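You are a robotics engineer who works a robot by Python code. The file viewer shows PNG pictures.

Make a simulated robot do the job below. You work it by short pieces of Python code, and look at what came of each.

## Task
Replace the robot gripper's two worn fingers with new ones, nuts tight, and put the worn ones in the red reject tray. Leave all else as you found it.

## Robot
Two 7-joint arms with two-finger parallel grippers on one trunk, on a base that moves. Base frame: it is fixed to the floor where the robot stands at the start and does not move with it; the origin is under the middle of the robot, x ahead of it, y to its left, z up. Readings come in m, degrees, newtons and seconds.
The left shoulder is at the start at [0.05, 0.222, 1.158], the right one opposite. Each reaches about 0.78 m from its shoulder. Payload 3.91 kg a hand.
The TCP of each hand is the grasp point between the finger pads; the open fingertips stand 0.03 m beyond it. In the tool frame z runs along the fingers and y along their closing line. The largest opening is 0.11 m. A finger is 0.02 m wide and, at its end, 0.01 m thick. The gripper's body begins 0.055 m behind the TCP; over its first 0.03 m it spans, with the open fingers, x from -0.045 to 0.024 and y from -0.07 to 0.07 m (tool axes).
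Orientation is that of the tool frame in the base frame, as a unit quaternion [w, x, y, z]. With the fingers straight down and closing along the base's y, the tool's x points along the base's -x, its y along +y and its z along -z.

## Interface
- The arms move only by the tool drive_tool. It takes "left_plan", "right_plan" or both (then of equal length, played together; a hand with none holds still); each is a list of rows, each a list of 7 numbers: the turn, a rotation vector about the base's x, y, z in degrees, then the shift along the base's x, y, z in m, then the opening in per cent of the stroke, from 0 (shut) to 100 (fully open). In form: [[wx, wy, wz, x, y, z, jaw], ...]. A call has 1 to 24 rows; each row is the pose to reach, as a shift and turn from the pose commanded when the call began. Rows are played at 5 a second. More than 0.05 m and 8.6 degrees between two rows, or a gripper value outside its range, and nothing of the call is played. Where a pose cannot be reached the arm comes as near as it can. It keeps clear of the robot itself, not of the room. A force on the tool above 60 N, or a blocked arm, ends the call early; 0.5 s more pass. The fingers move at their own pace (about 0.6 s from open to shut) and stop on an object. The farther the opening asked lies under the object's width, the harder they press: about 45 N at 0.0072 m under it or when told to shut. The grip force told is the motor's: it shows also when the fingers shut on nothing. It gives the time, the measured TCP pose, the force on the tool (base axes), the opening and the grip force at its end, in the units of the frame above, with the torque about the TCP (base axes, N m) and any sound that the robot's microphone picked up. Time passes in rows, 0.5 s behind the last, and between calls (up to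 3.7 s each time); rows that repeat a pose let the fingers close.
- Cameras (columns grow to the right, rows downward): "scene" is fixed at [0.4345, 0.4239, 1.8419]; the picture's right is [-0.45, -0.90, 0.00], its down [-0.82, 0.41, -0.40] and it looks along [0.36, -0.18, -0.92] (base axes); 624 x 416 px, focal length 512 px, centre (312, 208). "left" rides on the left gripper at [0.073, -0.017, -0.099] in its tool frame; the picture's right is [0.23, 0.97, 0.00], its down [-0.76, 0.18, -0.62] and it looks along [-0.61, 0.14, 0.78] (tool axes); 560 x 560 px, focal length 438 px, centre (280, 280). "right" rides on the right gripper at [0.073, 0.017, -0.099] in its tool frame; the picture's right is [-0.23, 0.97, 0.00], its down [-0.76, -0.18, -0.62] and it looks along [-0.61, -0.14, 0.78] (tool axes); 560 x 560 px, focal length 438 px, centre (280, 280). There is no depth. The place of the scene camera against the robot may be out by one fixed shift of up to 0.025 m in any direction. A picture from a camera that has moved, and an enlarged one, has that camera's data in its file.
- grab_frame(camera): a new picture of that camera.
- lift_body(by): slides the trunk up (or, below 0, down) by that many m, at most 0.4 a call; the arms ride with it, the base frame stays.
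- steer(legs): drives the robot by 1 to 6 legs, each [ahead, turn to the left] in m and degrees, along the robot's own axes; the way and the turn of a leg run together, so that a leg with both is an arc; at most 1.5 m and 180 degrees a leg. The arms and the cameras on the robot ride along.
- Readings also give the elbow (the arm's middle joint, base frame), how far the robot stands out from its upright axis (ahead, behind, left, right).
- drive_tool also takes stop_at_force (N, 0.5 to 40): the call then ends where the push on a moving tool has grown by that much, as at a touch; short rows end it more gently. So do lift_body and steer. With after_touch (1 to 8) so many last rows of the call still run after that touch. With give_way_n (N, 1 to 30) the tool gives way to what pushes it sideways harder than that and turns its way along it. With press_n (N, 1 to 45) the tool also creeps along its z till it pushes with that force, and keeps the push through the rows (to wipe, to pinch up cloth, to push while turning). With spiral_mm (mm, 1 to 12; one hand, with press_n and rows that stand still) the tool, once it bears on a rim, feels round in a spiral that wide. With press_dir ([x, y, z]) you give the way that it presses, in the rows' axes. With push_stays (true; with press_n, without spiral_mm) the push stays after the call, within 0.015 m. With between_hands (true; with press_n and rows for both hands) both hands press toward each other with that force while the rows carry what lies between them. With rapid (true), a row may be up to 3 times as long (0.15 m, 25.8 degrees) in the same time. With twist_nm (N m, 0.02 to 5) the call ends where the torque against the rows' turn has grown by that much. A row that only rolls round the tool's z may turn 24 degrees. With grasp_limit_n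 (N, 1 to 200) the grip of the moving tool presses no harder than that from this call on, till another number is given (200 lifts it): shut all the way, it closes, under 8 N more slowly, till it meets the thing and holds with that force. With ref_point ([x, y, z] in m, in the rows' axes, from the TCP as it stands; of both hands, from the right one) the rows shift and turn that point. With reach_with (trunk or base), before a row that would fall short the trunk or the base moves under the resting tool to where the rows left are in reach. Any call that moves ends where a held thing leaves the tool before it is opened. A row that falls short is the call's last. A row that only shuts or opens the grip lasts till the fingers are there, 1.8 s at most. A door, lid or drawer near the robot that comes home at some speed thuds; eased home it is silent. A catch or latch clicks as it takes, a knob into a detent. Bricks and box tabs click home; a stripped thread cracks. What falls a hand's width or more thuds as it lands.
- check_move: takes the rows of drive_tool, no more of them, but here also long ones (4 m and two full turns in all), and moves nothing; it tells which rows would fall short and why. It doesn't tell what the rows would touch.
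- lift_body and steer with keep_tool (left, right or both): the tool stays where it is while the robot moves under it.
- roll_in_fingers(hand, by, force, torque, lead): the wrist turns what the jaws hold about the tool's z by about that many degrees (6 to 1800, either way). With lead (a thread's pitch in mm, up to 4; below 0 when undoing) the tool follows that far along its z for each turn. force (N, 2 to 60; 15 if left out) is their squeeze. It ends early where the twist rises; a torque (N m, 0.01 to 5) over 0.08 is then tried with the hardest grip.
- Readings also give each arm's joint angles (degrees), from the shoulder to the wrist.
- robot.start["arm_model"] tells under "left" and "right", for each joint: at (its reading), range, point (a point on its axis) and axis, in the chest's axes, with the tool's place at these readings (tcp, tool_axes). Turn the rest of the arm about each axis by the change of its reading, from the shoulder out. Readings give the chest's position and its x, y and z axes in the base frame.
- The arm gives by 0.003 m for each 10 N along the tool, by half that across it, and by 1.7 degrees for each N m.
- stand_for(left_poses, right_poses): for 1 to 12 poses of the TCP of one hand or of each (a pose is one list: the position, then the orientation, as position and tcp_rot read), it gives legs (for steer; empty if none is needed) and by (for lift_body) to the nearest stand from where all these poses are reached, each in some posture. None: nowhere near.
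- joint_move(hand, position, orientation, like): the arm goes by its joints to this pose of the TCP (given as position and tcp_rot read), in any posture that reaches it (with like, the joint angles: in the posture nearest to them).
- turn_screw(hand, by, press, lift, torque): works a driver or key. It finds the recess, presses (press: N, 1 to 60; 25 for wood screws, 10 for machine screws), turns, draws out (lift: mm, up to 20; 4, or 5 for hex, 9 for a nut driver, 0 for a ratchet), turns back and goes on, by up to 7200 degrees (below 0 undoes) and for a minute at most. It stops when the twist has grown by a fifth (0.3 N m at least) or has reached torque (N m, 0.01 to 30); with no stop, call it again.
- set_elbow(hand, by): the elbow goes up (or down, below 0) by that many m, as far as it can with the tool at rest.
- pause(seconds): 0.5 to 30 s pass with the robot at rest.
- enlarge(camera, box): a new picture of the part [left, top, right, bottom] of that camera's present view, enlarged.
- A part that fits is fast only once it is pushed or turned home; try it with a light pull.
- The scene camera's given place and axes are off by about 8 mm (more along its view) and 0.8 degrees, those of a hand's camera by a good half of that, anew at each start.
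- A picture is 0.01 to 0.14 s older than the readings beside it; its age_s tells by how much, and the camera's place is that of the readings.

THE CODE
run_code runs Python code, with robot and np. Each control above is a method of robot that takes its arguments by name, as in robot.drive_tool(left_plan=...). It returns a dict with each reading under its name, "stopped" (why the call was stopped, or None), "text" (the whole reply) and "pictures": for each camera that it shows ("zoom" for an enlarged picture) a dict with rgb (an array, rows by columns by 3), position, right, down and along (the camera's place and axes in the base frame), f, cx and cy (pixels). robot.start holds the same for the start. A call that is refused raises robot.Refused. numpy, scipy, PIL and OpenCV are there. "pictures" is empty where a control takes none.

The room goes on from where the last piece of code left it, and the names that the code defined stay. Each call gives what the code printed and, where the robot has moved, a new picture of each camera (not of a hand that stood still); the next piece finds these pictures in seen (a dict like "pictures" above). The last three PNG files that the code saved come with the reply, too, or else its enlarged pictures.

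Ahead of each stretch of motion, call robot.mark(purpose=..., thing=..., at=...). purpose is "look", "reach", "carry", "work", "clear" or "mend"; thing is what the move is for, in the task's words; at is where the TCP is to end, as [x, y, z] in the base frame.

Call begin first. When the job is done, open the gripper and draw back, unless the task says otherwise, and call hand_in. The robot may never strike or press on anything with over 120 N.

Request:
begin()

```text
The code runs in /workdir/runs/start0.
t: 0.0
left_position: [0.4297, 0.2875, 1.1508]
left_tcp_rot: [0.0, -0.001, 1.0, 0.0]
left_ft_force: [-0.6, 0.9, 0.0]
left_ft_torque: [0.0, -0.01, 0.01]
left_opening: 0.11
left_gripper_force: 0.0
left_joint angles: [-34.0, 132.5, 46.1, 94.7, 124.2, -90.4, 33.1]
left_elbow: [0.1815, 0.4335, 1.3248]
right_position: [0.3384, -0.0375, 1.1782]
right_tcp_rot: [0.0, 0.0, 1.0, -0.001]
right_ft_force: [0.6, -0.1, -0.7]
right_ft_torque: [0.01, -0.01, -0.05]
right_opening: 0.1097
right_gripper_force: 0.1
right_joint angles: [110.9, 20.0, -72.4, 101.3, -64.5, 109.0, -91.3]
right_elbow: [0.3158, -0.3069, 1.2657]
trunk travel left (down, up): [-0.4, 0.082]
robot x, y, heading: [-0.0006, -0.0006, 0.3]
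stands out: [0.477, 0.293, 0.506, 0.367]
chest position: [0.0003, -0.0008, 1.1579]
chest axes: [[1.0, 0.0, 0.0], [0.0, 1.0, 0.0], [0.0, 0.0, 1.0]]
at 0 s; pictures: scene, right, left
```

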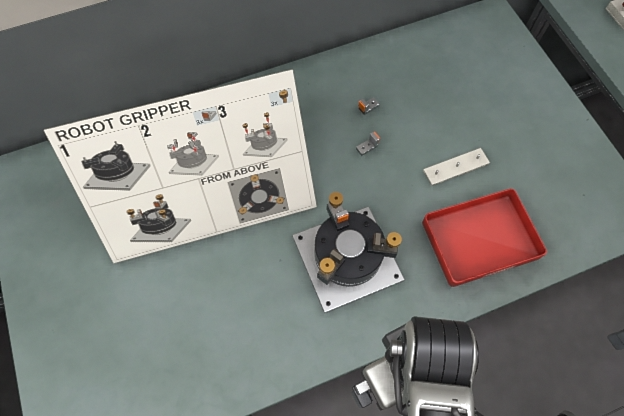

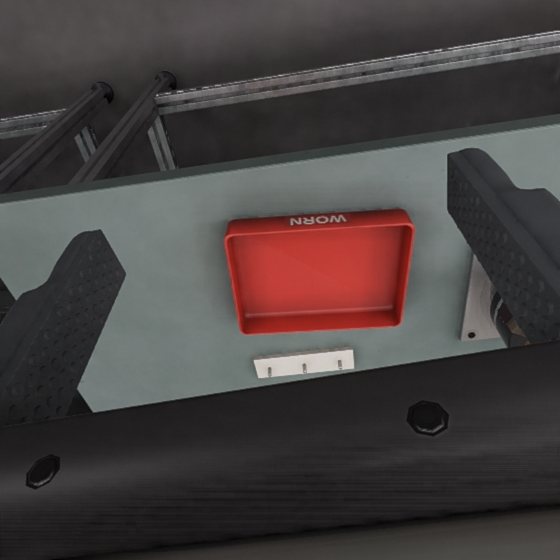

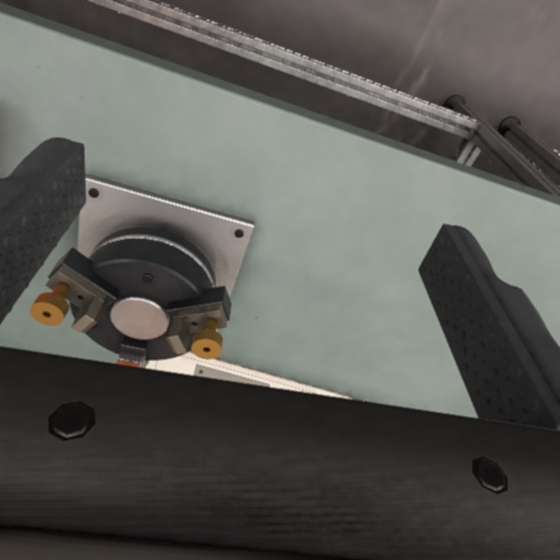

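```python
from PIL import Image
def sv(name, p):
    Image.fromarray(np.asarray(p['rgb']).astype('uint8')).save(name)
for k,p in robot.start['pictures'].items():
    print(k,{a:b for a,b in p.items() if a!='rgb'})
print({k:v for k,v in robot.start.items() if k not in('pictures','text')})
r=robot.enlarge(camera='scene',box=[40,60,330,270]); sv('a.png',r['pictures']['zoom'])
r=robot.enlarge(camera='scene',box=[285,185,415,315]); sv('b.png',r['pictures']['zoom'])
r=robot.enlarge(camera='scene',box=[335,85,405,165]); sv('c.png',r['pictures']['zoom'])
print(r['text'])
```

```text
scene {'position': array([0.4345, 0.4239, 1.8419]), 'right': array([-0.4455, -0.8953,  0.    ]), 'down': array([-0.8209,  0.4085, -0.399 ]), 'along': array([ 0.3572, -0.1778, -0.917 ]), 'f': 511.8, 'cx': 312.0, 'cy': 208.0, 'age_s': 0.088}
right {'position': array([ 0.2658, -0.0196,  1.2778]), 'right': array([2.271e-01, 9.739e-01, 2.000e-04]), 'down': array([ 0.7626, -0.1779,  0.6219]), 'along': array([ 0.6057, -0.1411, -0.7831]), 'f': 438.1, 'cx': 280.0, 'cy': 280.0, 'age_s': 0.048}
left {'position': array([0.3562, 0.2724, 1.247 ]), 'right': array([-2.287e-01,  9.735e-01, -9.000e-04]), 'down': array([0.7613, 0.1793, 0.6231]), 'along': array([ 0.6067,  0.1419, -0.7821]), 'f': 438.1, 'cx': 280.0, 'cy': 280.0, 'age_s': 0.053}
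{'stopped': None, 't': 0.0, 'left_position': [0.4297, 0.2875, 1.1508], 'left_tcp_rot': [0.0, -0.001, 1.0, 0.0], 'left_ft_force': [-0.6, 0.9, 0.0], 'left_ft_torque': [0.0, -0.01, 0.01], 'left_opening': 0.11, 'left_gripper_force': 0.0, 'left_joint angles': [-34.0, 132.5, 46.1, 94.7, 124.2, -90.4, 33.1], 'left_elbow': [0.1815, 0.4335, 1.3248], 'right_position': [0.3384, -0.0375, 1.1782], 'right_tcp_rot': [0.0, 0.0, 1.0, -0.001], 'right_ft_force': [0.6, -0.1, -0.7], 'right_ft_torque': [0.01, -0.01, -0.05], 'right_opening': 0.1097, 'right_gripper_force': 0.1, 'right_joint angles': [110.9, 20.0, -72.4, 101.3, -64.5, 109.0, -91.3], 'right_elbow': [0.3158, -0.3069, 1.2657], 'trunk travel left (down, up)': [-0.4, 0.082], 'robot x, y, heading': [-0.0006, -0.0006, 0.3], 'stands out': [0.477, 0.293, 0.506, 0.367], 'chest position': [0.0003, -0.0008, 1.1579], 'chest axes': [[1.0, 0.0, 0.0], [0.0, 1.0, 0.0], [0.0, 0.0, 1.0]], 'arm_model': {'left': {'at': [-33.97, 132.46, 46.09, 94.69, 124.21, -90.41, 33.05], 'range': [[-66.0, 170.0], [-23.0, 147.0], [-147.0, 147.0], [2.0, 144.0], [-164.0, 164.0], [-115.0, 115.0], [-172.0, 172.0]], 'point': [[0.05, 0.1578, 0.0], [0.05, 0.2222, 0.0], [0.0837, 0.2881, 0.05], [0.1797, 0.4321, 0.1677], [0.2659, 0.3958, 0.1796], [0.4301, 0.289, 0.181], [0.4301, 0.289, 0.126]], 'axis': [[0.0, -1.0, 0.0], [0.8294, 0.0, -0.5587], [-0.3772, -0.7378, -0.5599], [0.3116, 0.4682, -0.8269], [-0.8384, 0.545, -0.0073], [-0.545, -0.8384, -0.0001], [-0.0002, 0.0, 1.0]], 'slides': [False, False, False, False, False, False, False], 'tcp': [0.4301, 0.289, -0.009], 'tool_axes': [[-1.0, -0.0005, -0.0002], [-0.0005, 1.0, 0.0], [0.0002, 0.0, -1.0]]}, 'right': {'at': [110.9, 20.03, -72.4, 101.26, -64.52, 109.01, -91.32], 'range': [[-66.0, 170.0], [-23.0, 147.0], [-147.0, 147.0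], [2.0, 144.0], [-164.0, 164.0], [-115.0, 115.0], [-172.0, 172.0]], 'point': [[0.05, -0.1578, 0.0], [0.05, -0.2222, 0.0], [0.1284, -0.2528, 0.0299], [0.3151, -0.3062, 0.1077], [0.3352, -0.2224, 0.1459], [0.3395, -0.0373, 0.2097], [0.3394, -0.0373, 0.1547]], 'axis': [[0.0, -1.0, 0.0], [0.3568, 0.0, -0.9342], [0.8777, -0.3425, 0.3352], [-0.4368, -0.2841, 0.8535], [0.0219, 0.9452, 0.3259], [-0.9997, 0.0232, 0.0001], [-0.0001, 0.0001, -1.0]], 'slides': [False, False, False, False, False, False, False], 'tcp': [0.3394, -0.0372, 0.0197], 'tool_axes': [[-1.0, 0.0002, 0.0001], [0.0002, 1.0, 0.0001], [-0.0001, 0.0001, -1.0]]}}}
5.20 times; it has an f, cx and cy of its own
at 0 s; pictures: a.png, b.png, c.png
```

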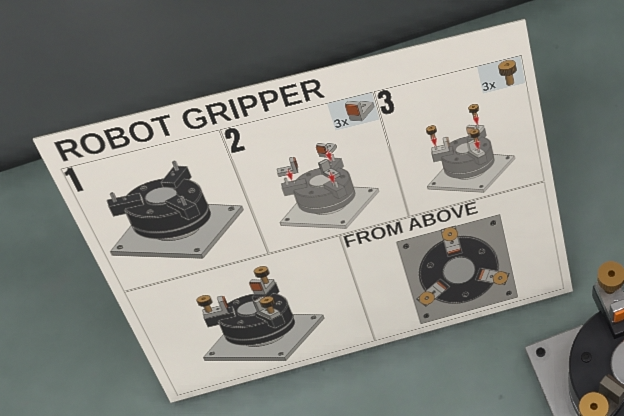

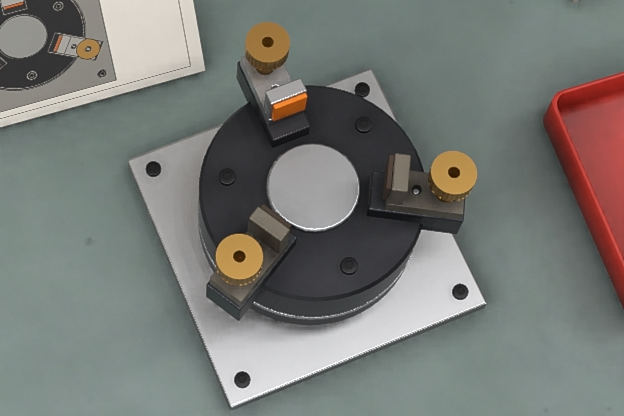

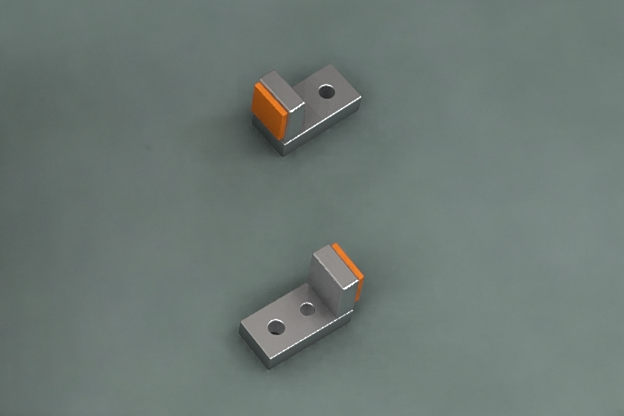

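```python
r=robot.enlarge(camera='scene',box=[150,85,300,185]); sv('a.png',r['pictures']['zoom'])
r=robot.enlarge(camera='scene',box=[410,135,510,200]); sv('b.png',r['pictures']['zoom'])
r=robot.enlarge(camera='left',box=[20,170,260,390]); sv('c.png',r['pictures']['zoom'])
```

```text
at 0 s; pictures: a.png, b.png, c.png
```

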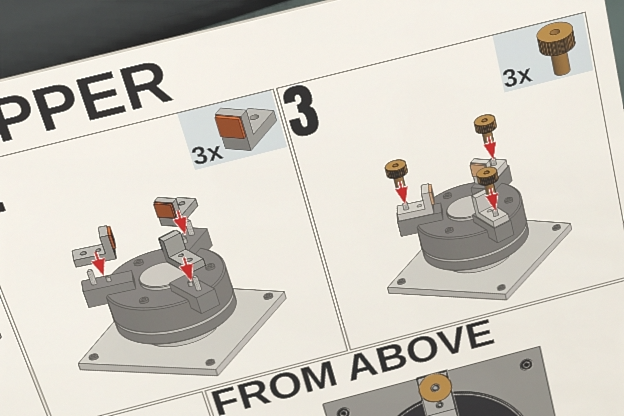

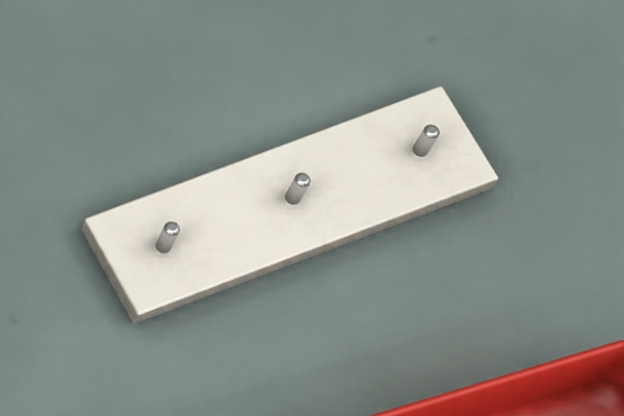

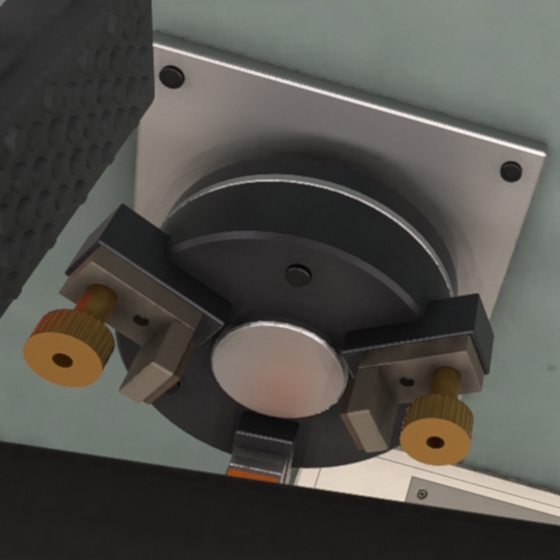

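```python
r=robot.enlarge(camera='scene',box=[70,135,170,200]); sv('a.png',r['pictures']['zoom'])
r=robot.enlarge(camera='scene',box=[110,160,300,260]); sv('b.png',r['pictures']['zoom'])
r=robot.enlarge(camera='right',box=[240,310,370,400]); sv('c.png',r['pictures']['zoom'])
```

```text
at 0 s; pictures: a.png, b.png, c.png
```

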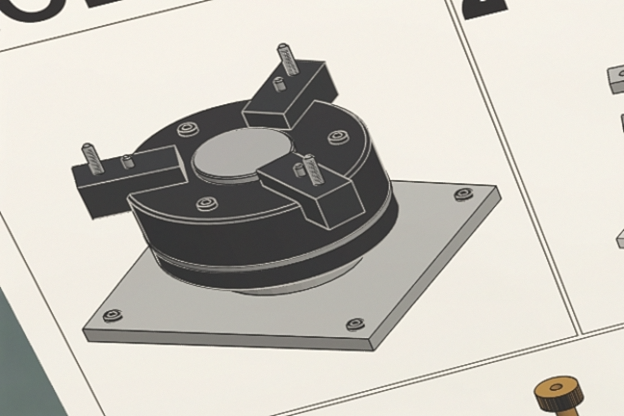

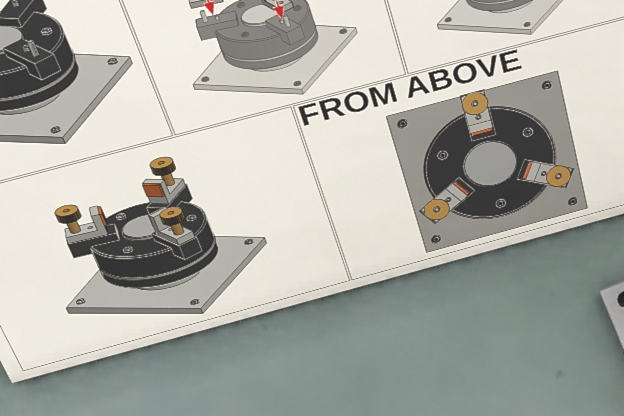

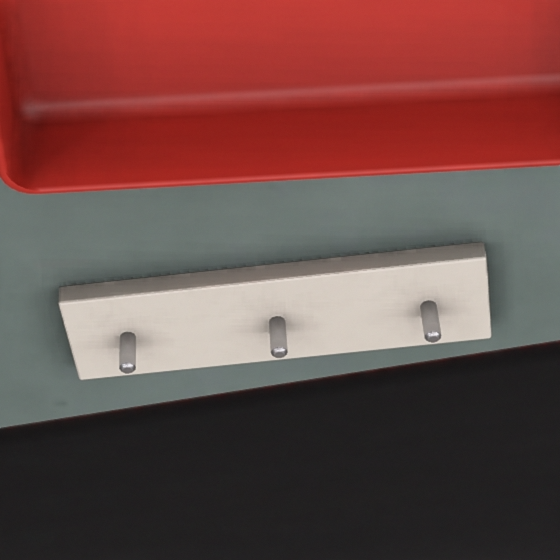

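```python
import cv2
from scipy.spatial.transform import Rotation as R
def ray(p,u,v):
    d=np.array(p['along'])+np.array(p['right'])*(u-p['cx'])/p['f']+np.array(p['down'])*(v-p['cy'])/p['f']
    return np.array(p['position'],float), d/np.linalg.norm(d)
def tri(*rs):
    A=np.zeros((3,3));b=np.zeros(3)
    for o,d in rs:
        M=np.eye(3)-np.outer(d,d);A+=M;b+=M@o
    x=np.linalg.solve(A,b)
    return x,[round(float(np.linalg.norm(np.cross(x-o,d))),4) for o,d in rs]
def onz(p,u,v,z):
    o,d=ray(p,u,v); return o+d*(z-o[2])/d[2]
def proj(p,X):
    d=np.array(X)-p['position']; z=d@p['along']
    return np.array([p['cx']+p['f']*(d@p['right'])/z,p['cy']+p['f']*(d@p['down'])/z])
def zoom(cam,box,name=None):
    p=robot.enlarge(camera=cam,box=[int(b) for b in box])['pictures']['zoom']
    if name: sv(name,p)
    return p
np.set_printoptions(precision=4,suppress=True)
S1=zoom('scene',[285,185,415,315]); L1=zoom('left',[20,170,260,390])
S2=zoom('scene',[410,135,510,200]); R1=zoom('right',[240,310,370,400])
S3=zoom('scene',[335,85,405,165])
for p in (S1,L1,S2,R1,S3): print(p['f'],p['cx'],p['cy'],p['rgb'].shape)
pairs={'nutL':((239,256),(435,442)),'nutR':((453,172),(62,360)),'cen':((313,187),(279,369)),'holeNL':((242,380),(511,171)),'holeNR':((460,291),(171,76)),'dowR':((416,190),(141,320)),'screw':((348,265),(298,275)),'cornNL':((231,406),(546,149))}
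for k,(a,b) in pairs.items(): print(k,*tri(ray(S1,*a),ray(L1,*b)))
pairs={'pinL':((172,228),(433,337)),'pinM':((303,179),(279,352)),'pinR':((432,131),(127,368)),'c1':((138,315),(485,256)),'c2':((498,178),(59,302)),'c3':((442,87),(80,379)),'c4':((85,219),(491,337))}
for k,(a,b) in pairs.items(): print(k,*tri(ray(S2,*a),ray(R1,*b)))
```

```text
1637.8 190.4 73.6 (416, 624, 3)
1022.2 606.7 280.0 (560, 560, 3)
3193.6 -611.5 460.7 (416, 624, 3)
1887.1 172.3 -43.1 (560, 560, 3)
2661.4 10.4 639.6 (416, 624, 3)
nutL [0.6637 0.2776 0.9716] [0.0025, 0.0025]
nutR [0.6523 0.1427 0.9713] [0.0064, 0.0064]
cen [0.6974 0.2062 0.9132] [0.0047, 0.0047]
holeNL [0.6301 0.2894 0.8212] [0.0012, 0.0012]
holeNR [0.619  0.1314 0.8157] [0.0057, 0.0057]
dowR [0.6623 0.1565 0.9334] [0.0058, 0.0058]
screw [0.6469 0.21   0.9064] [0.0039, 0.0039]
cornNL [0.6197 0.3032 0.8126] [0.0, 0.0]
pinL [ 0.7751 -0.0485  0.8558] [0.0021, 0.0021]
pinM [ 0.7719 -0.1009  0.8544] [0.0016, 0.0016]
pinR [ 0.7686 -0.1535  0.8535] [0.0008, 0.0008]
c1 [ 0.7562 -0.0266  0.8407] [0.0025, 0.0025]
c2 [ 0.7474 -0.173   0.8378] [0.0009, 0.0009]
c3 [ 0.7871 -0.1756  0.8394] [0.0005, 0.0005]
c4 [ 0.7966 -0.0295  0.8418] [0.0021, 0.0021]
at 0 s; pictures: 013_zoom.png, 014_zoom.png, 015_zoom.png
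```

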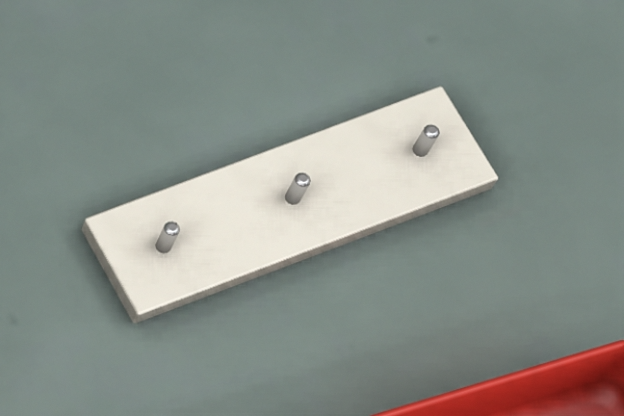

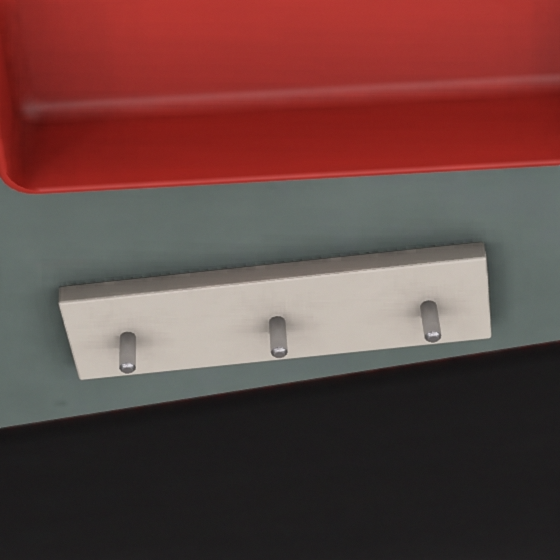

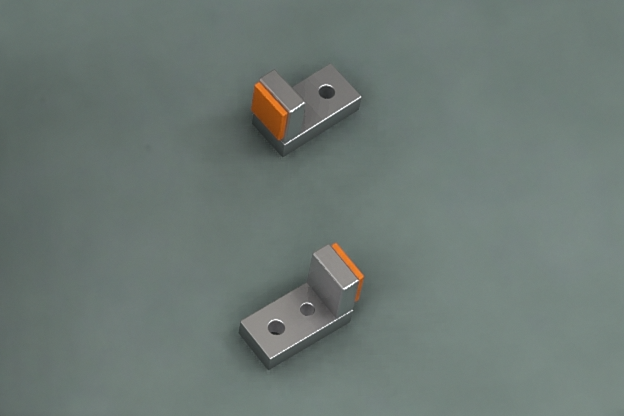

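```python
P0=robot.start['pictures']
S=P0['scene'];
for zt in (0.82,0.83):
  print('z',zt)
  for n,uv in {'edge1':(250,414),'edge2':(622,256),'f1':(368,145),'f2':(369,107),'trayNL':(452,286),'trayNR':(546,253),'trayFL':(424,219),'trayFR':(513,190),'cardL':(114,263),'cardR':(316,208),'farNut':(336,199)}.items():
    print(n,onz(S,*uv,zt))
  print('edge from right',onz(P0['right'],0,203,zt),onz(P0['right'],558,124,zt))
  print('edge from left',onz(P0['left'],0,8,zt),onz(P0['left'],558,203,zt))
print('rail r', tri(ray(P0['right'],160,76),ray(P0['left'],457,101)),tri(ray(P0['right'],160,76),ray(P0['left'],509,124)),tri(ray(P0['right'],101,91),ray(P0['left'],509,124)))
print(onz(S,336,199,0.97), onz(S,295,71,1.05))
q=[0,0,1,0]
for args in [dict(left_poses=[[0.66,0.277,0.96]+q,[0.65,0.14,0.96]+q,[0.66,0.277,1.05]+q,[0.9,0.05,0.86]+q,[0.98,0.0,0.86]+q,[0.65,-0.05,0.9]+q],right_poses=[[0.65,0.14,0.96]+q,[0.77,-0.1,0.88]+q]),
             dict(left_poses=[[0.66,0.277,0.96]+q,[0.65,0.14,0.96]+q],right_poses=[[0.65,0.14,0.96]+q,[0.77,-0.1,0.88]+q,[0.9,0.05,0.86]+q,[0.98,0.0,0.86]+q,[0.66,0.277,0.96]+q])]:
    try: print(robot.stand_for(**args)['text'])
    except Exception as e: print(e)
```

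```text
z 0.82
edge1 [0.5111 0.5141 0.82  ]
edge2 [ 0.4456 -0.3061  0.82  ]
f1 [0.9167 0.04   0.82  ]
f2 [ 1.007  -0.0127  0.82  ]
trayNL [0.5497 0.0472 0.82  ]
trayNR [ 0.5218 -0.1677  0.82  ]
trayFL [0.7018 0.021  0.82  ]
trayFR [ 0.6734 -0.1915  0.82  ]
cardL [0.9043 0.6501 0.82  ]
cardR [0.8287 0.218  0.82  ]
farNut [0.8284 0.169  0.82  ]
edge from right [ 0.4333 -0.3952  0.82  ] [0.4838 0.2266 0.82  ]
edge from left [0.4586 0.0562 0.82  ] [0.5131 0.6209 0.82  ]
z 0.83
edge1 [0.5103 0.5132 0.83  ]
edge2 [ 0.4455 -0.2989  0.83  ]
f1 [0.912  0.0438 0.83  ]
f2 [ 1.0014 -0.0084  0.83  ]
trayNL [0.5486 0.0509 0.83  ]
trayNR [ 0.5209 -0.162   0.83  ]
trayFL [0.6991 0.0249 0.83  ]
trayFR [ 0.6711 -0.1855  0.83  ]
cardL [0.8998 0.6479 0.83  ]
cardR [0.8248 0.22   0.83  ]
farNut [0.8245 0.1715 0.83  ]
edge from right [ 0.4296 -0.387   0.83  ] [0.479  0.2213 0.83  ]
edge from left [0.4562 0.0613 0.83  ] [0.5094 0.6127 0.83  ]
rail r (array([0.2386, 0.0904, 1.651 ]), [0.0377, 0.0377]) (array([0.247 , 0.0709, 1.588 ]), [0.0351, 0.0351]) (array([0.255 , 0.0945, 1.5471]), [0.0358, 0.0358])
[0.7706 0.2064 0.97  ] [1.0129 0.1723 1.05  ]
legs: None
by: None
legs: None
by: None
at 0 s; pictures: scene
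```

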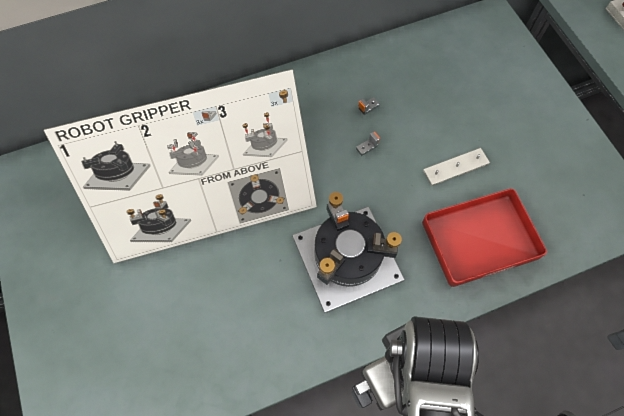

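```python
def qt(Rm):
    x,y,z,w=R.from_matrix(Rm).as_quat(); return [float(w),float(x),float(y),float(z)]
def Rq(q): return R.from_quat([q[1],q[2],q[3],q[0]]).as_matrix()
D0=Rq([0,0,1,0])
def ori(yaw=0,tilt=0):
    # yaw about base z; tilt>0 leans fingers toward hand's forward
    return R.from_euler('z',yaw,degrees=True).as_matrix()@R.from_euler('y',-tilt,degrees=True).as_matrix()@D0
for h in ('left','right'):
  for n,p in {'nutL':[0.66,0.277,0.96],'nutR':[0.65,0.14,0.96],'pin':[0.77,-0.1,0.88],'f1':[0.91,0.045,0.86],'f2':[1.0,-0.01,0.86]}.items():
    r=robot.stand_for(**{h+'_poses':[p+qt(ori())]}); print(h,n,r.get('legs'),r.get('by'))
print(robot.stand_for(left_poses=[[0.66,0.277,0.96]+q])['text'])
a=zoom('right',[0,0,560,240],'a.png'); b=zoom('left',[0,0,560,240],'b.png')
```

```text
left nutL [[0.15, 0.0]] 0.0
left nutR [[0.15, 0.0]] 0.0
left pin [[0.0, -56.3], [0.2704, 0.0], [0.0, 26.3]] -0.1
left f1 [[0.0, 45.0], [0.3182, 0.0], [0.0, -135.0]] -0.1
left f2 None None
right nutL [[0.0, 45.0], [0.3182, 0.0], [0.0, -45.0]] 0.0
right nutR [[0.0, 56.3], [0.2704, 0.0], [0.0, -56.3]] 0.0
right pin [[0.15, 0.0], [0.0, 30.0]] -0.1
right f1 [[0.0, 45.0], [0.3182, 0.0], [0.0, 15.0]] -0.1
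right f2 None None
legs: [[0.15, 0.0]]
by: 0.0
at 0 s; pictures: scene, a.png, b.png
```

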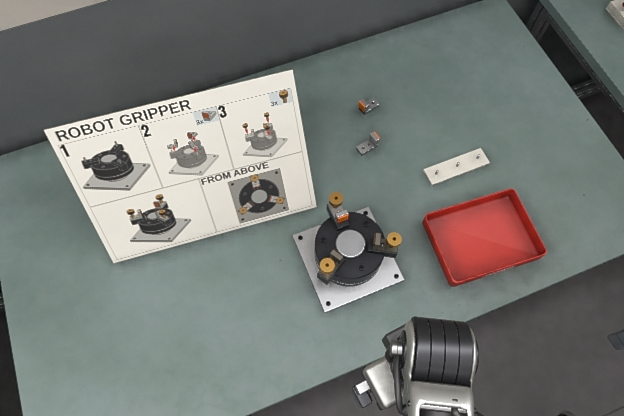

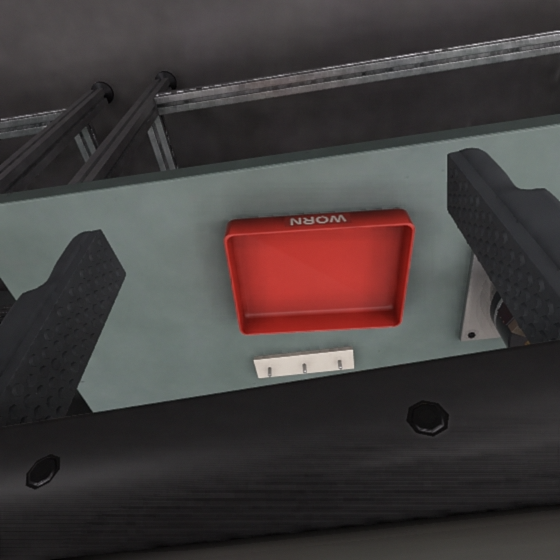

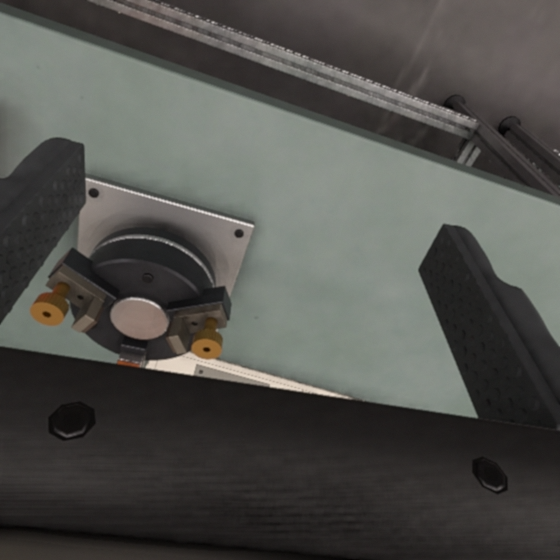

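```python
Rr=zoom('right',[120,50,220,190],'a.png'); Ll=zoom('left',[420,70,540,190],'b.png'); Sb=zoom('scene',[440,290,624,416],'c.png')
print(Rr['rgb'].shape,Ll['rgb'].shape)
print('foot R',onz(P0['right'],166,80,0),'foot L',onz(P0['left'],456,103,0))
for z in (0.1,0.15,0.2,0.25):
    print(z,onz(P0['right'],158,96,z),onz(P0['right'],556,34,z),onz(P0['left'],475,121,z),onz(P0['left'],160,2,z))
```

```text
(560, 560, 3) (560, 560, 3)
foot R [ 0.5035 -0.3948  0.    ] foot L [0.6061 0.8277 0.    ]
0.1 [ 0.5164 -0.4003  0.1   ] [0.5993 0.5758 0.1   ] [0.6162 0.8525 0.1   ] [0.5377 0.04   0.1   ]
0.15 [ 0.5057 -0.3842  0.15  ] [0.5851 0.5505 0.15  ] [0.6048 0.8272 0.15  ] [0.5298 0.0501 0.15  ]
0.2 [ 0.4951 -0.368   0.2   ] [0.571  0.5253 0.2   ] [0.5935 0.8019 0.2   ] [0.5218 0.0603 0.2   ]
0.25 [ 0.4844 -0.3518  0.25  ] [0.5568 0.5    0.25  ] [0.5822 0.7766 0.25  ] [0.5139 0.0704 0.25  ]
at 0 s; pictures: a.png, b.png, c.png
```

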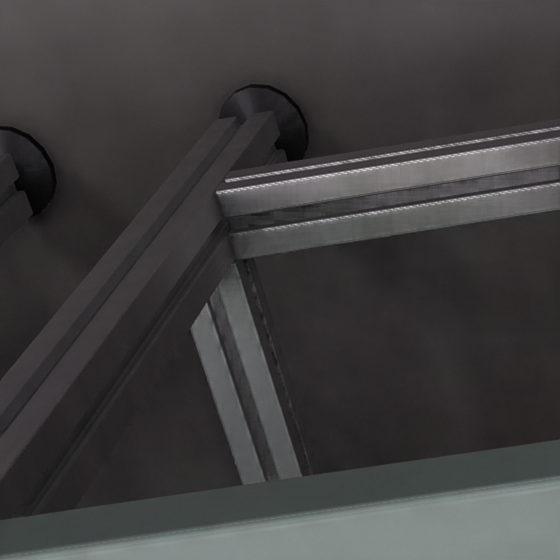

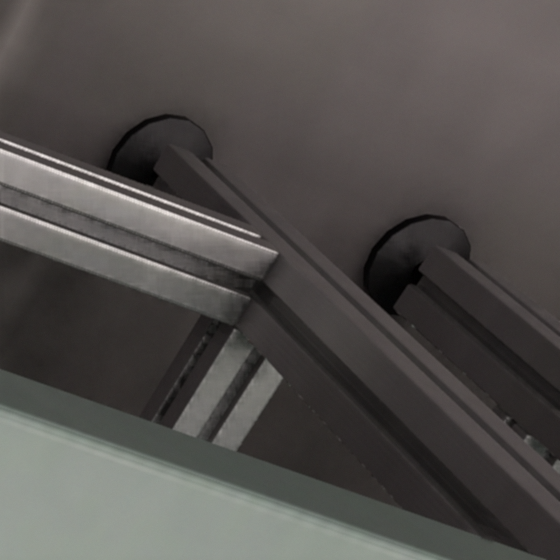

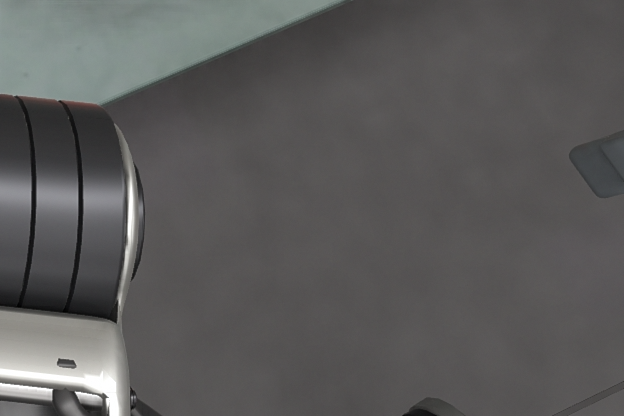

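```python
Sb=zoom('scene',[540,370,624,416],'c.png')
im=Sb['rgb'].astype(float); Image.fromarray(np.clip(im*2.2,0,255).astype('uint8')).save('c.png')
for z in (0.1,0.2,0.3,1.2): print(z,onz(S,567,408,z),onz(S,622,405,z))
AM=robot.start['arm_model']
def fk(h,qd):
    m=AM[h]; T=np.eye(4); pts=[]
    for a0,a,pt,ax in zip(m['at'],qd,m['point'],m['axis']):
        ax=np.array(ax)/np.linalg.norm(ax); Rm=R.from_rotvec(ax*np.radians(a-a0)).as_matrix()
        A=np.eye(4);A[:3,:3]=Rm;A[:3,3]=np.array(pt)-Rm@np.array(pt); 
        pts.append(T[:3,:3]@np.array(pt)+T[:3,3]); T=T@A
    return T[:3,:3]@np.array(m['tcp'])+T[:3,3], T[:3,:3]@np.array(m['tool_axes']).T, np.array(pts)
for e in (2,10,20,30,40,60):
    qd=list(AM['right']['at']); qd[3]=e; p,_,pts=fk('right',qd); print(e,np.linalg.norm(pts[5]-pts[1]))
```

```text
0.1 [ 0.1332 -0.3298  0.1   ] [ 0.0625 -0.4919  0.1   ]
0.2 [ 0.1505 -0.2865  0.2   ] [ 0.0839 -0.4393  0.2   ]
0.3 [ 0.1678 -0.2433  0.3   ] [ 0.1052 -0.3867  0.3   ]
1.2 [0.3235 0.1462 1.2   ] [0.2974 0.0864 1.2   ]
2 0.5860837387210229
10 0.5867414809907003
20 0.5835458556991718
30 0.5759103090806852
40 0.5638930014859586
60 0.527111964184357
at 0 s; pictures: c.png
```

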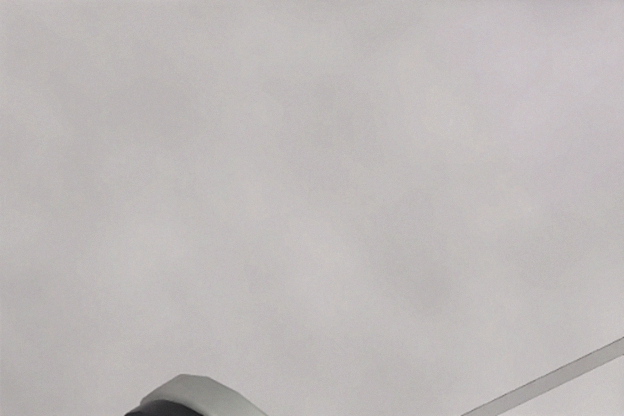

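```python
def show(r,keys=None):
    print('\n'.join(l for l in r['text'].split('\n') if not any(s in l for s in ('chest axes',))))
robot.mark(purpose='reach',thing='nuts of the worn fingers',at=[0.68,0.44,1.15])
r=robot.steer(legs=[[0.0,55],[0.14,0],[0.18,-59.9]]); show(r); last=r
```

```text
t: 6.3
left_position: [0.6946, 0.4313, 1.1484]
left_tcp_rot: [-0.001, 0.049, 0.999, 0.002]
left_ft_force: [-0.3, -0.3, 0.2]
left_ft_torque: [-0.01, 0.02, -0.01]
left_opening: 0.11
left_gripper_force: 0.0
left_joint angles: [-34.0, 132.6, 46.0, 94.6, 124.3, -90.4, 33.0]
left_elbow: [0.4622, 0.5999, 1.3292]
right_position: [0.5737, 0.1156, 1.1772]
right_tcp_rot: [0.001, 0.048, 0.999, 0.001]
right_ft_force: [-0.2, -0.3, 0.7]
right_ft_torque: [0.03, 0.0, 0.01]
right_opening: 0.1097
right_gripper_force: 0.1
right_joint angles: [110.8, 20.1, -72.4, 101.3, -64.6, 109.0, -91.4]
right_elbow: [0.5214, -0.148, 1.2658]
trunk travel left (down, up): [-0.4, 0.082]
robot x, y, heading: [0.2412, 0.185, -5.3]
stands out: [0.478, 0.293, 0.505, 0.368]
chest position: [0.239, 0.1858, 1.1585]
at 6 s; pictures: scene, right, left
```

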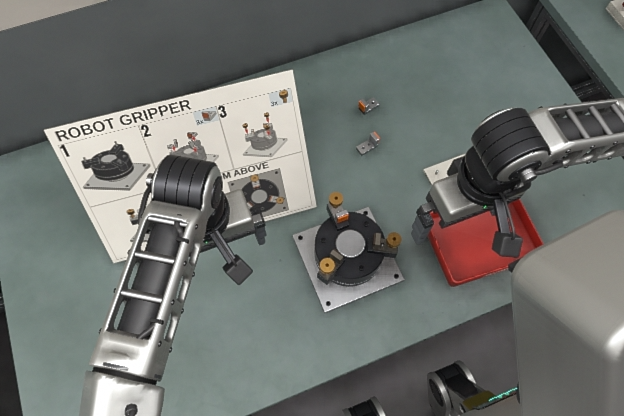

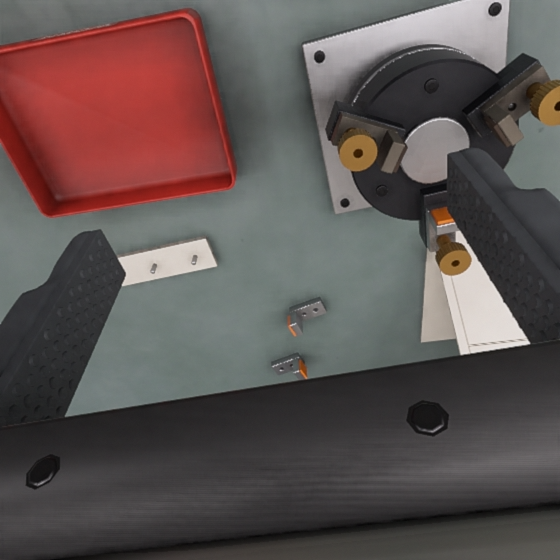

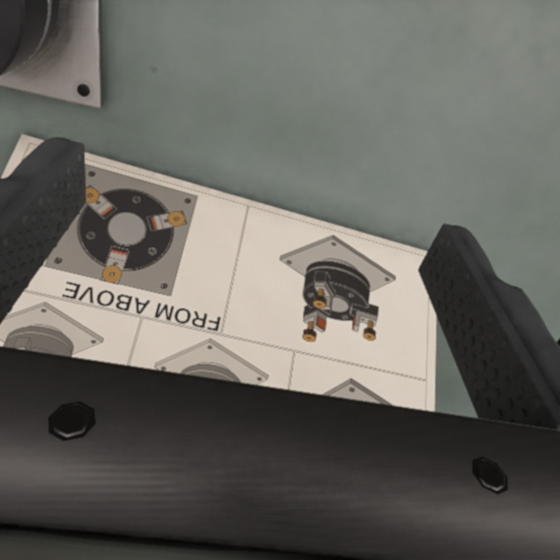

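```python
P1=dict(seen)
Sb=zoom('scene',[320,310,560,416],'a.png')
R2=zoom('right',[290,0,560,290],'b.png'); R3=zoom('right',[255,285,350,385],'c.png'); L2=zoom('left',[0,0,140,140])
```

```text
at 6 s; pictures: a.png, b.png, c.png
```

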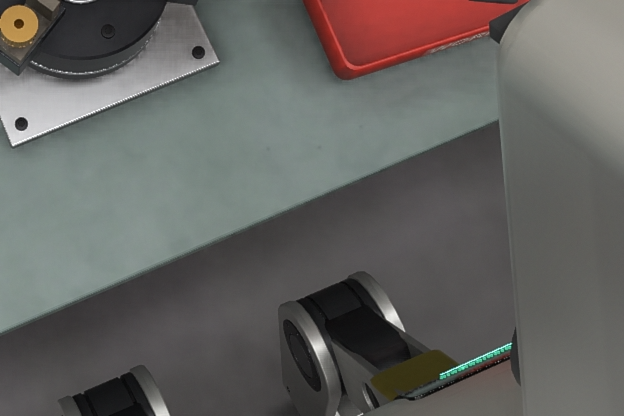

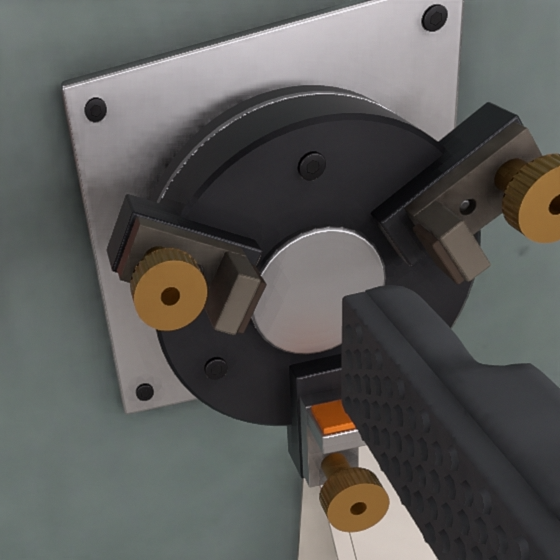

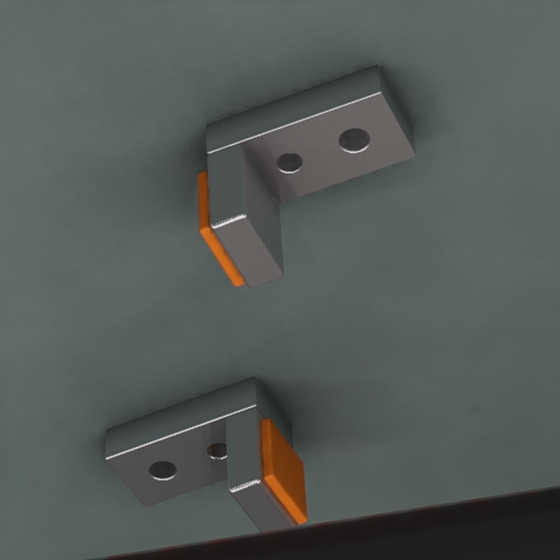

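```python
from scipy.optimize import least_squares
OBS=[]  # (cam, poseid, pic-meta, name, u, v, sigma_px_native)
def meta(p): return {k:(np.array(p[k],float) if k in('position','right','down','along') else p[k]) for k in('position','right','down','along','f','cx','cy')}
def add(cam,pid,p,d,s=0.5):
    for n,(u,v) in d.items(): OBS.append((cam,pid,meta(p),n,u,v,s))
add('scene','s',S1,dict(nutL=(239,256),nutR=(453,172),nutF=(267,42),cen=(313,187),holeNL=(242,380),holeNR=(460,291),holeFL=(153,169),holeFR=(362,90),screwN=(348,265),screwFR=(363,124),dowR=(416,190),cornNL=(231,406),cornNR=(486,303),cornFL=(129,160),cornFR=(372,69)))
add('left','l0',L1,dict(nutL=(435,442),nutR=(62,360),cen=(279,369),holeNL=(511,171),holeNR=(171,76),screwN=(298,275),dowR=(141,320),dowL=(407,381),cornNL=(546,154)))
add('right','r1',R2,dict(nutR=(170,296),nutF=(358,509),holeNR=(95,109),holeNL=(434,17),holeFR=(145,391),screwN=(312,166),screwFR=(215,368),dowL=(467,206),cornNR=(63,87),cornFR=(125,413),nutL=(556,205)))
add('left','l1',P1['left'],dict(holeFL=(83,90),cornFL=(101,107)),1.0)
add('right','r0',P0['right'],dict(holeFR=(471.5,334.5),cornFR=(461,340)),1.0)
add('scene','s',S2,dict(pinL=(172,228),pinM=(303,179),pinR=(432,131),c1=(138,315),c2=(498,178),c3=(442,87),c4=(85,219)))
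add('right','r0',R1,dict(pinL=(433,337),pinM=(279,352),pinR=(127,368),c1=(485,256),c2=(59,302),c3=(80,379),c4=(491,337)))
add('right','r1',P1['right'],dict(c1=(206,238),c4=(217,266),pinL=(194,263),pinM=(153,272)),1.2)
add('scene','s',S3,dict(f1s=(276,327),f1d=(307,309),f2s=(326,92),f1hf=(239,322),f1hn=(269,358),f1ubn=(343,288),f1ufn=(358,280),f1ubf=(311,253),f1bot=(269,369),f2hn=(361,97),f2hf=(332,65),f2ufn=(290,112),f2ubn=(305,103),f2bot=(284,156)))
add('right','r1',R3,dict(f1s=(354,140),f1d=(289,162),f2s=(162,470),f1hf=(415,155),f1hn=(381,93),f1ubn=(246,216),f1ufn=(212,226),f1ubf=(283,274),f1bot=(378,66),f2hn=(106,459),f2hf=(147,506),f2ufn=(261,480),f2ubn=(230,491),f2bot=(255,377)))
F0={'scene':511.8,'left':438.1,'right':438.1}
CAL={c:np.zeros(6) for c in F0}; PERR={}; PT={}
def corr(p,cam,cal=None,pe=None):
    cal=CAL[cam] if cal is None else cal
    M=np.array([p['right'],p['down'],p['along']]).T
    M2=M@R.from_rotvec(cal[3:]).as_matrix(); pos=np.array(p['position'])+M@cal[:3]
    if pe is not None: M2=R.from_rotvec(pe[3:]).as_matrix()@M2; pos=pos+pe[:3]
    return dict(position=pos,right=M2[:,0],down=M2[:,1],along=M2[:,2],f=p['f'],cx=p['cx'],cy=p['cy'])
def BA(extra=None,verbose=True):
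    names=sorted({o[3] for o in OBS}); names=[n for n in names if len({o[1] for o in OBS if o[3]==n})>1]
    obs=[o for o in OBS if o[3] in names]
    pids=sorted({o[1] for o in obs if o[0]!='scene'}); cams=['scene','left','right']
    x0=[CAL[c] for c in cams]+[PERR.get(p,np.zeros(6)) for p in pids]+[PT[n] if n in PT else tri(*[ray(o[2],o[4],o[5]) for o in obs if o[3]==n])[0] for n in names]
    x0=np.concatenate(x0)
    def un(x):
        c={k:x[6*i:6*i+6] for i,k in enumerate(cams)}; pe={k:x[18+6*i:24+6*i] for i,k in enumerate(pids)}
        o=18+6*len(pids); return c,pe,{k:x[o+3*i:o+3*i+3] for i,k in enumerate(names)}
    def f(x):
        c,pe,pt=un(x); res=[]; cache={}
        for cam,pid,p,n,u,v,s in obs:
            k=(pid,p['f'],p['cx'],p['cy'])
            if k not in cache: cache[k]=corr(p,cam,c[cam],pe.get(pid))
            res+=list((proj(cache[k],pt[n])-[u,v])/(s*p['f']/F0[cam]))
        res+=list(c['scene']/[.018,.018,.02,.012,.012,.012])
        for k in('left','right'): res+=list(c[k]/[.003,.003,.004,.006,.006,.006])
        for k in pids: res+=list(pe[k]/[.001,.001,.001,.003,.003,.003])
        if extra: res+=list(extra(c,pe,pt))
        return np.array(res)
    s=least_squares(f,x0,x_scale=0.01); c,pe,pt=un(s.x); CAL.update(c);PERR.update(pe);PT.update(pt)
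    if verbose:
        print('cost',s.cost,'n',len(obs)); print(CAL)
        for i,o in enumerate(obs):
            if np.abs(s.fun[2*i:2*i+2]).max()>2: print('big',o[1],o[3],s.fun[2*i:2*i+2])
def ex(c,pe,pt):
    r=[]
    for g in (('nutL','nutR','nutF'),('holeNL','holeNR','holeFL','holeFR'),('f1s','f2s','f1d','f1hf','f1hn','f2hn','f2hf'),('f1bot','f2bot'),('c1','c2','c3','c4'),('dowL','dowR')):
        z=np.array([pt[k][2] for k in g]); r+=list((z-z.mean())/0.0003)
    return r
BA(ex)
for k,v in PT.items(): print(k,v)
Sc=corr(S,'scene'); Sbc=corr(Sb,'scene')
for z in (0.3,0.4,0.5,0.6,0.7,0.8): print(z,onz(Sbc,325,283,z),onz(Sbc,103,380,z))
print('edge',onz(Sbc,0,330,0.83),onz(Sbc,495,121,0.83))
```

```text
cost 5.9948296086671045 n 85
{'scene': array([0.0075, 0.0143, 0.0014, 0.0002, 0.0079, 0.0058]), 'left': array([ 0.0014,  0.0009,  0.0032,  0.0008,  0.0034, -0.0025]), 'right': array([-0.002 ,  0.0003, -0.002 ,  0.003 ,  0.0017,  0.0039])}
c1 [ 0.7282 -0.0248  0.8624]
c2 [ 0.7171 -0.1643  0.8625]
c3 [ 0.7562 -0.1677  0.8625]
c4 [ 0.7679 -0.0282  0.8625]
cen [0.6689 0.2117 0.9421]
cornFL [0.7617 0.2875 0.856 ]
cornFR [0.7446 0.1203 0.863 ]
cornNL [0.5917 0.3031 0.8636]
cornNR [0.5773 0.1352 0.8641]
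dowL [0.644  0.2638 0.9615]
dowR [0.6356 0.1656 0.9615]
f1bot [0.8594 0.0722 0.8553]
f1d [0.8737 0.0465 0.8636]
f1hf [0.8811 0.0746 0.8635]
f1hn [0.8603 0.0722 0.8635]
f1s [0.872  0.0625 0.8636]
f1ubf [0.8863 0.0402 0.8855]
f1ubn [0.8644 0.0381 0.8876]
f1ufn [0.8654 0.03   0.8869]
f2bot [0.949  0.0149 0.8553]
f2hf [ 0.9772 -0.0238  0.8636]
f2hn [ 0.9566 -0.0274  0.8636]
f2s [ 0.9655 -0.0152  0.8636]
f2ubn [0.951  0.0068 0.8879]
f2ufn [0.9499 0.015  0.8877]
holeFL [0.7464 0.2777 0.8651]
holeFR [0.7338 0.134  0.8651]
holeNL [0.6025 0.2898 0.8651]
holeNR [0.5902 0.1461 0.8651]
nutF [0.7422 0.2062 0.9953]
nutL [0.6378 0.2781 0.9952]
nutR [0.627  0.1524 0.9953]
pinL [ 0.7468 -0.0462  0.8762]
pinM [ 0.7427 -0.0963  0.876 ]
pinR [ 0.7382 -0.1463  0.8765]
screwFR [0.6902 0.1666 0.9404]
screwN [0.6188 0.2167 0.941 ]
0.3 [ 0.3981 -0.0058  0.3   ] [0.4217 0.2633 0.3   ]
0.4 [0.3996 0.0221 0.4   ] [0.4216 0.2737 0.4   ]
0.5 [0.401 0.05  0.5  ] [0.4214 0.2841 0.5   ]
0.6 [0.4024 0.0779 0.6   ] [0.4213 0.2945 0.6   ]
0.7 [0.4038 0.1059 0.7   ] [0.4212 0.3049 0.7   ]
0.8 [0.4052 0.1338 0.8   ] [0.4211 0.3153 0.8   ]
edge [0.4839 0.3679 0.83  ] [ 0.4474 -0.0387  0.83  ]
at 6 s; pictures: none, as the robot has not moved
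```

```python
def ik(h,pos,Rm,base,q0,w=0.02):
    bx,by,th,cz=base; Rb=R.from_euler('z',th,degrees=True).as_matrix()
    p=Rb.T@(np.array(pos)-[bx,by,cz]); Rt=Rb.T@Rm; rg=np.array(AM[h]['range'])
    def f(q):
        a,b,_=fk(h,q); return np.r_[(a-p)*1000,np.degrees(R.from_matrix(b@Rt.T).as_rotvec())*3,(q-q0)*w]
    s=least_squares(f,np.clip(q0,rg[:,0]+3,rg[:,1]-3),bounds=(rg[:,0]+2,rg[:,1]-2))
    a,b,pts=fk(h,s.x); return s.x,np.linalg.norm(s.fun[:6]),Rb@pts[3]+[bx,by,cz]
tg={'wornL':([0.648,0.256,0.99],-65),'tray':([0.6,-0.09,0.9],-75),'f1':([0.874,0.04,0.888],-84),'f2':([0.962,0.005,0.888],-79),'f2up':([0.95,0.005,0.95],-79),'wornR':([0.64,0.172,0.99],-125),'wornRup':([0.64,0.172,1.05],-125)}
for base in ([0.295,0.19,15,1.158],[0.31,0.187,10,1.158]):
    print(base); q0=np.array(last['right_joint angles'])
    for k,(p,y) in tg.items():
        qq,e,el=ik('right',p,ori(y),base,q0); q0=qq; print(k,qq.round(0),round(e,1),el)
    q0=np.array(last['left_joint angles'])
    for k,(p,y) in {'nutL':([0.638,0.278,1.02],-20),'nutL2':([0.638,0.278,1.02],-110),'nutR':([0.627,0.152,1.02],10),'nutR2':([0.627,0.152,1.02],100)}.items():
        qq,e,el=ik('left',p,ori(y),base,q0); print(k,qq.round(0),round(e,1),el)
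e0=onz(Sbc,0,330,0.855); e1=onz(Sbc,495,121,0.855); print(e0,e1)
im=np.ascontiguousarray(cv2.resize(P1['scene']['rgb'],None,fx=2,fy=2)); im=np.vstack([im,np.zeros((150,im.shape[1],3),'uint8')])
def T2(x,y,t):
    t=np.radians(t); return np.array([[np.cos(t),-np.sin(t),x],[np.sin(t),np.cos(t),y],[0,0,1]])
M=T2(0.2412,0.185,-5.3)@np.linalg.inv(T2(0.295,0.19,15))
for z,c in((0.855,(0,255,0)),(0.80,(255,255,0))):
    for s in np.linspace(0,1.1,40):
        p=e0+(e1-e0)*s; pp=M@[p[0],p[1],1]; uv=proj(Sc,[pp[0],pp[1],z])*2; cv2.circle(im,(int(uv[0]),int(uv[1])),2,c,-1)
Image.fromarray(im[500:,400:]).save('a.png')
```

```text
[0.295, 0.19, 15, 1.158]
wornL [ 94.  22. -90. 111. -86.  90. -11.] 0.0 [ 0.698  -0.0282  1.1766]
tray [  79.  103.  -99.  142. -104.   76.  -50.] 2.9 [ 0.4288 -0.3085  1.1642]
f1 [ 82.  46. -93.  77. -93.  80. -50.] 0.0 [ 0.6628 -0.1507  1.1268]
f2 [ 82.  32. -91.  38. -90.  82. -80.] 0.0 [ 0.689  -0.0787  1.1205]
f2up [ 88.  37. -90.  49. -90.  88. -74.] 0.0 [ 0.6836 -0.1059  1.1499]
wornR [ 95.  39. -91. 126. -85.  90.  47.] 0.0 [ 0.6802 -0.1137  1.1797]
wornRup [102.  38. -85. 123. -76.  95.  46.] 0.0 [ 0.6767 -0.1126  1.2093]
nutL [-64. 145.  74. 123. 106. -62.  48.] 71.1 [0.4693 0.6272 1.2646]
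nutL2 [-64. 145.  74. 123. 106. -62. -42.] 71.1 [0.4693 0.6272 1.2646]
nutR [-64. 145.  75. 130. 104. -45.  87.] 153.7 [0.4692 0.6271 1.2651]
nutR2 [-64. 145.  74. 128. 108. -45. 170.] 154.2 [0.4692 0.6272 1.2648]
[0.31, 0.187, 10, 1.158]
wornL [ 94.  15. -90. 108. -86.  90. -12.] 0.0 [ 0.6951 -0.0288  1.1807]
tray [  80.   96.  -99.  142. -104.   78.  -47.] 3.6 [ 0.4395 -0.3184  1.1564]
f1 [ 82.  40. -93.  76. -94.  81. -49.] 0.0 [ 0.6642 -0.1529  1.1241]
f2 [ 82.  24. -91.  35. -91.  82. -80.] 0.0 [ 0.6884 -0.0777  1.1191]
f2up [ 88.  30. -90.  47. -91.  88. -74.] 0.0 [ 0.684  -0.1067  1.1492]
wornR [ 95.  31. -91. 124. -85.  89.  47.] 0.0 [ 0.681  -0.1136  1.1816]
wornRup [101.  31. -85. 121. -76.  95.  46.] 0.0 [ 0.677  -0.1128  1.2124]
nutL [-64. 145.  74. 124. 107. -68.  55.] 44.4 [0.5217 0.6073 1.2649]
nutL2 [-64. 145.  74. 124. 107. -68. -35.] 44.4 [0.5217 0.6073 1.2649]
nutR [-64. 145.  75. 130. 105. -50.  92.] 128.5 [0.5216 0.6072 1.2652]
nutR2 [-64. 145.  74. 127. 112. -49. 170.] 130.5 [0.5217 0.6074 1.2648]
[0.4823 0.3693 0.855 ] [ 0.4467 -0.0272  0.855 ]
at 6 s; pictures: a.png
```

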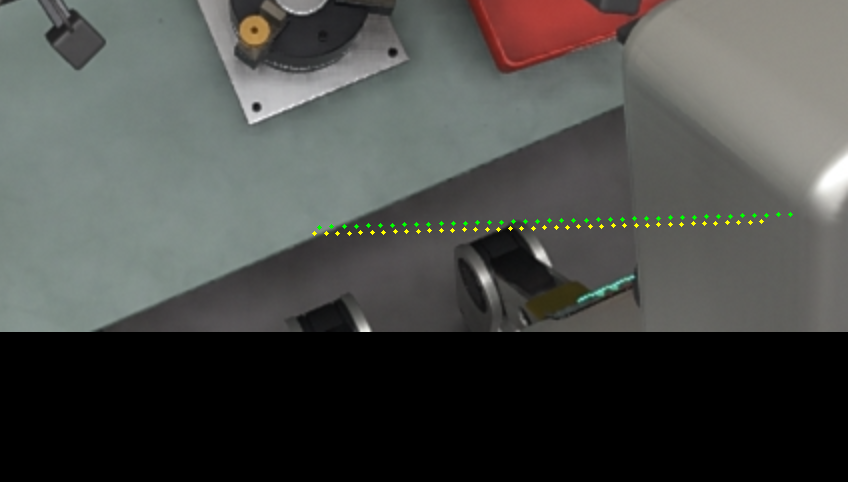

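```python
robot.mark(purpose='reach',thing='nuts of the worn fingers',at=[0.65,0.57,1.15])
r=robot.steer(legs=[[0.06,19.3]]); show(r); last=r
```

```text
t: 8.7
left_position: [0.694, 0.4402, 1.1492]
left_tcp_rot: [0.0, 0.039, 0.999, 0.001]
left_ft_force: [-0.7, -0.1, -0.5]
left_ft_torque: [0.0, 0.01, 0.03]
left_opening: 0.11
left_gripper_force: 0.1
left_joint angles: [-34.0, 132.5, 46.0, 94.6, 124.2, -90.4, 33.0]
left_elbow: [0.4532, 0.6023, 1.3259]
right_position: [0.5765, 0.1216, 1.1775]
right_tcp_rot: [0.0, 0.04, 0.999, 0.0]
right_ft_force: [-0.7, 0.0, 0.1]
right_ft_torque: [-0.02, 0.0, 0.01]
right_opening: 0.1097
right_gripper_force: 0.1
right_joint angles: [110.8, 20.1, -72.4, 101.3, -64.6, 109.1, -91.4]
right_elbow: [0.5334, -0.1427, 1.2658]
trunk travel left (down, up): [-0.4, 0.082]
robot x, y, heading: [0.2397, 0.1878, -4.5]
stands out: [0.478, 0.293, 0.506, 0.367]
chest position: [0.2426, 0.1865, 1.1582]
stops so far: 1
stopped in leg 1: the robot was blocked (the scanner: something stands in the base's way); the commanded pose is now the measured one
at 9 s; pictures: scene, right, left
```

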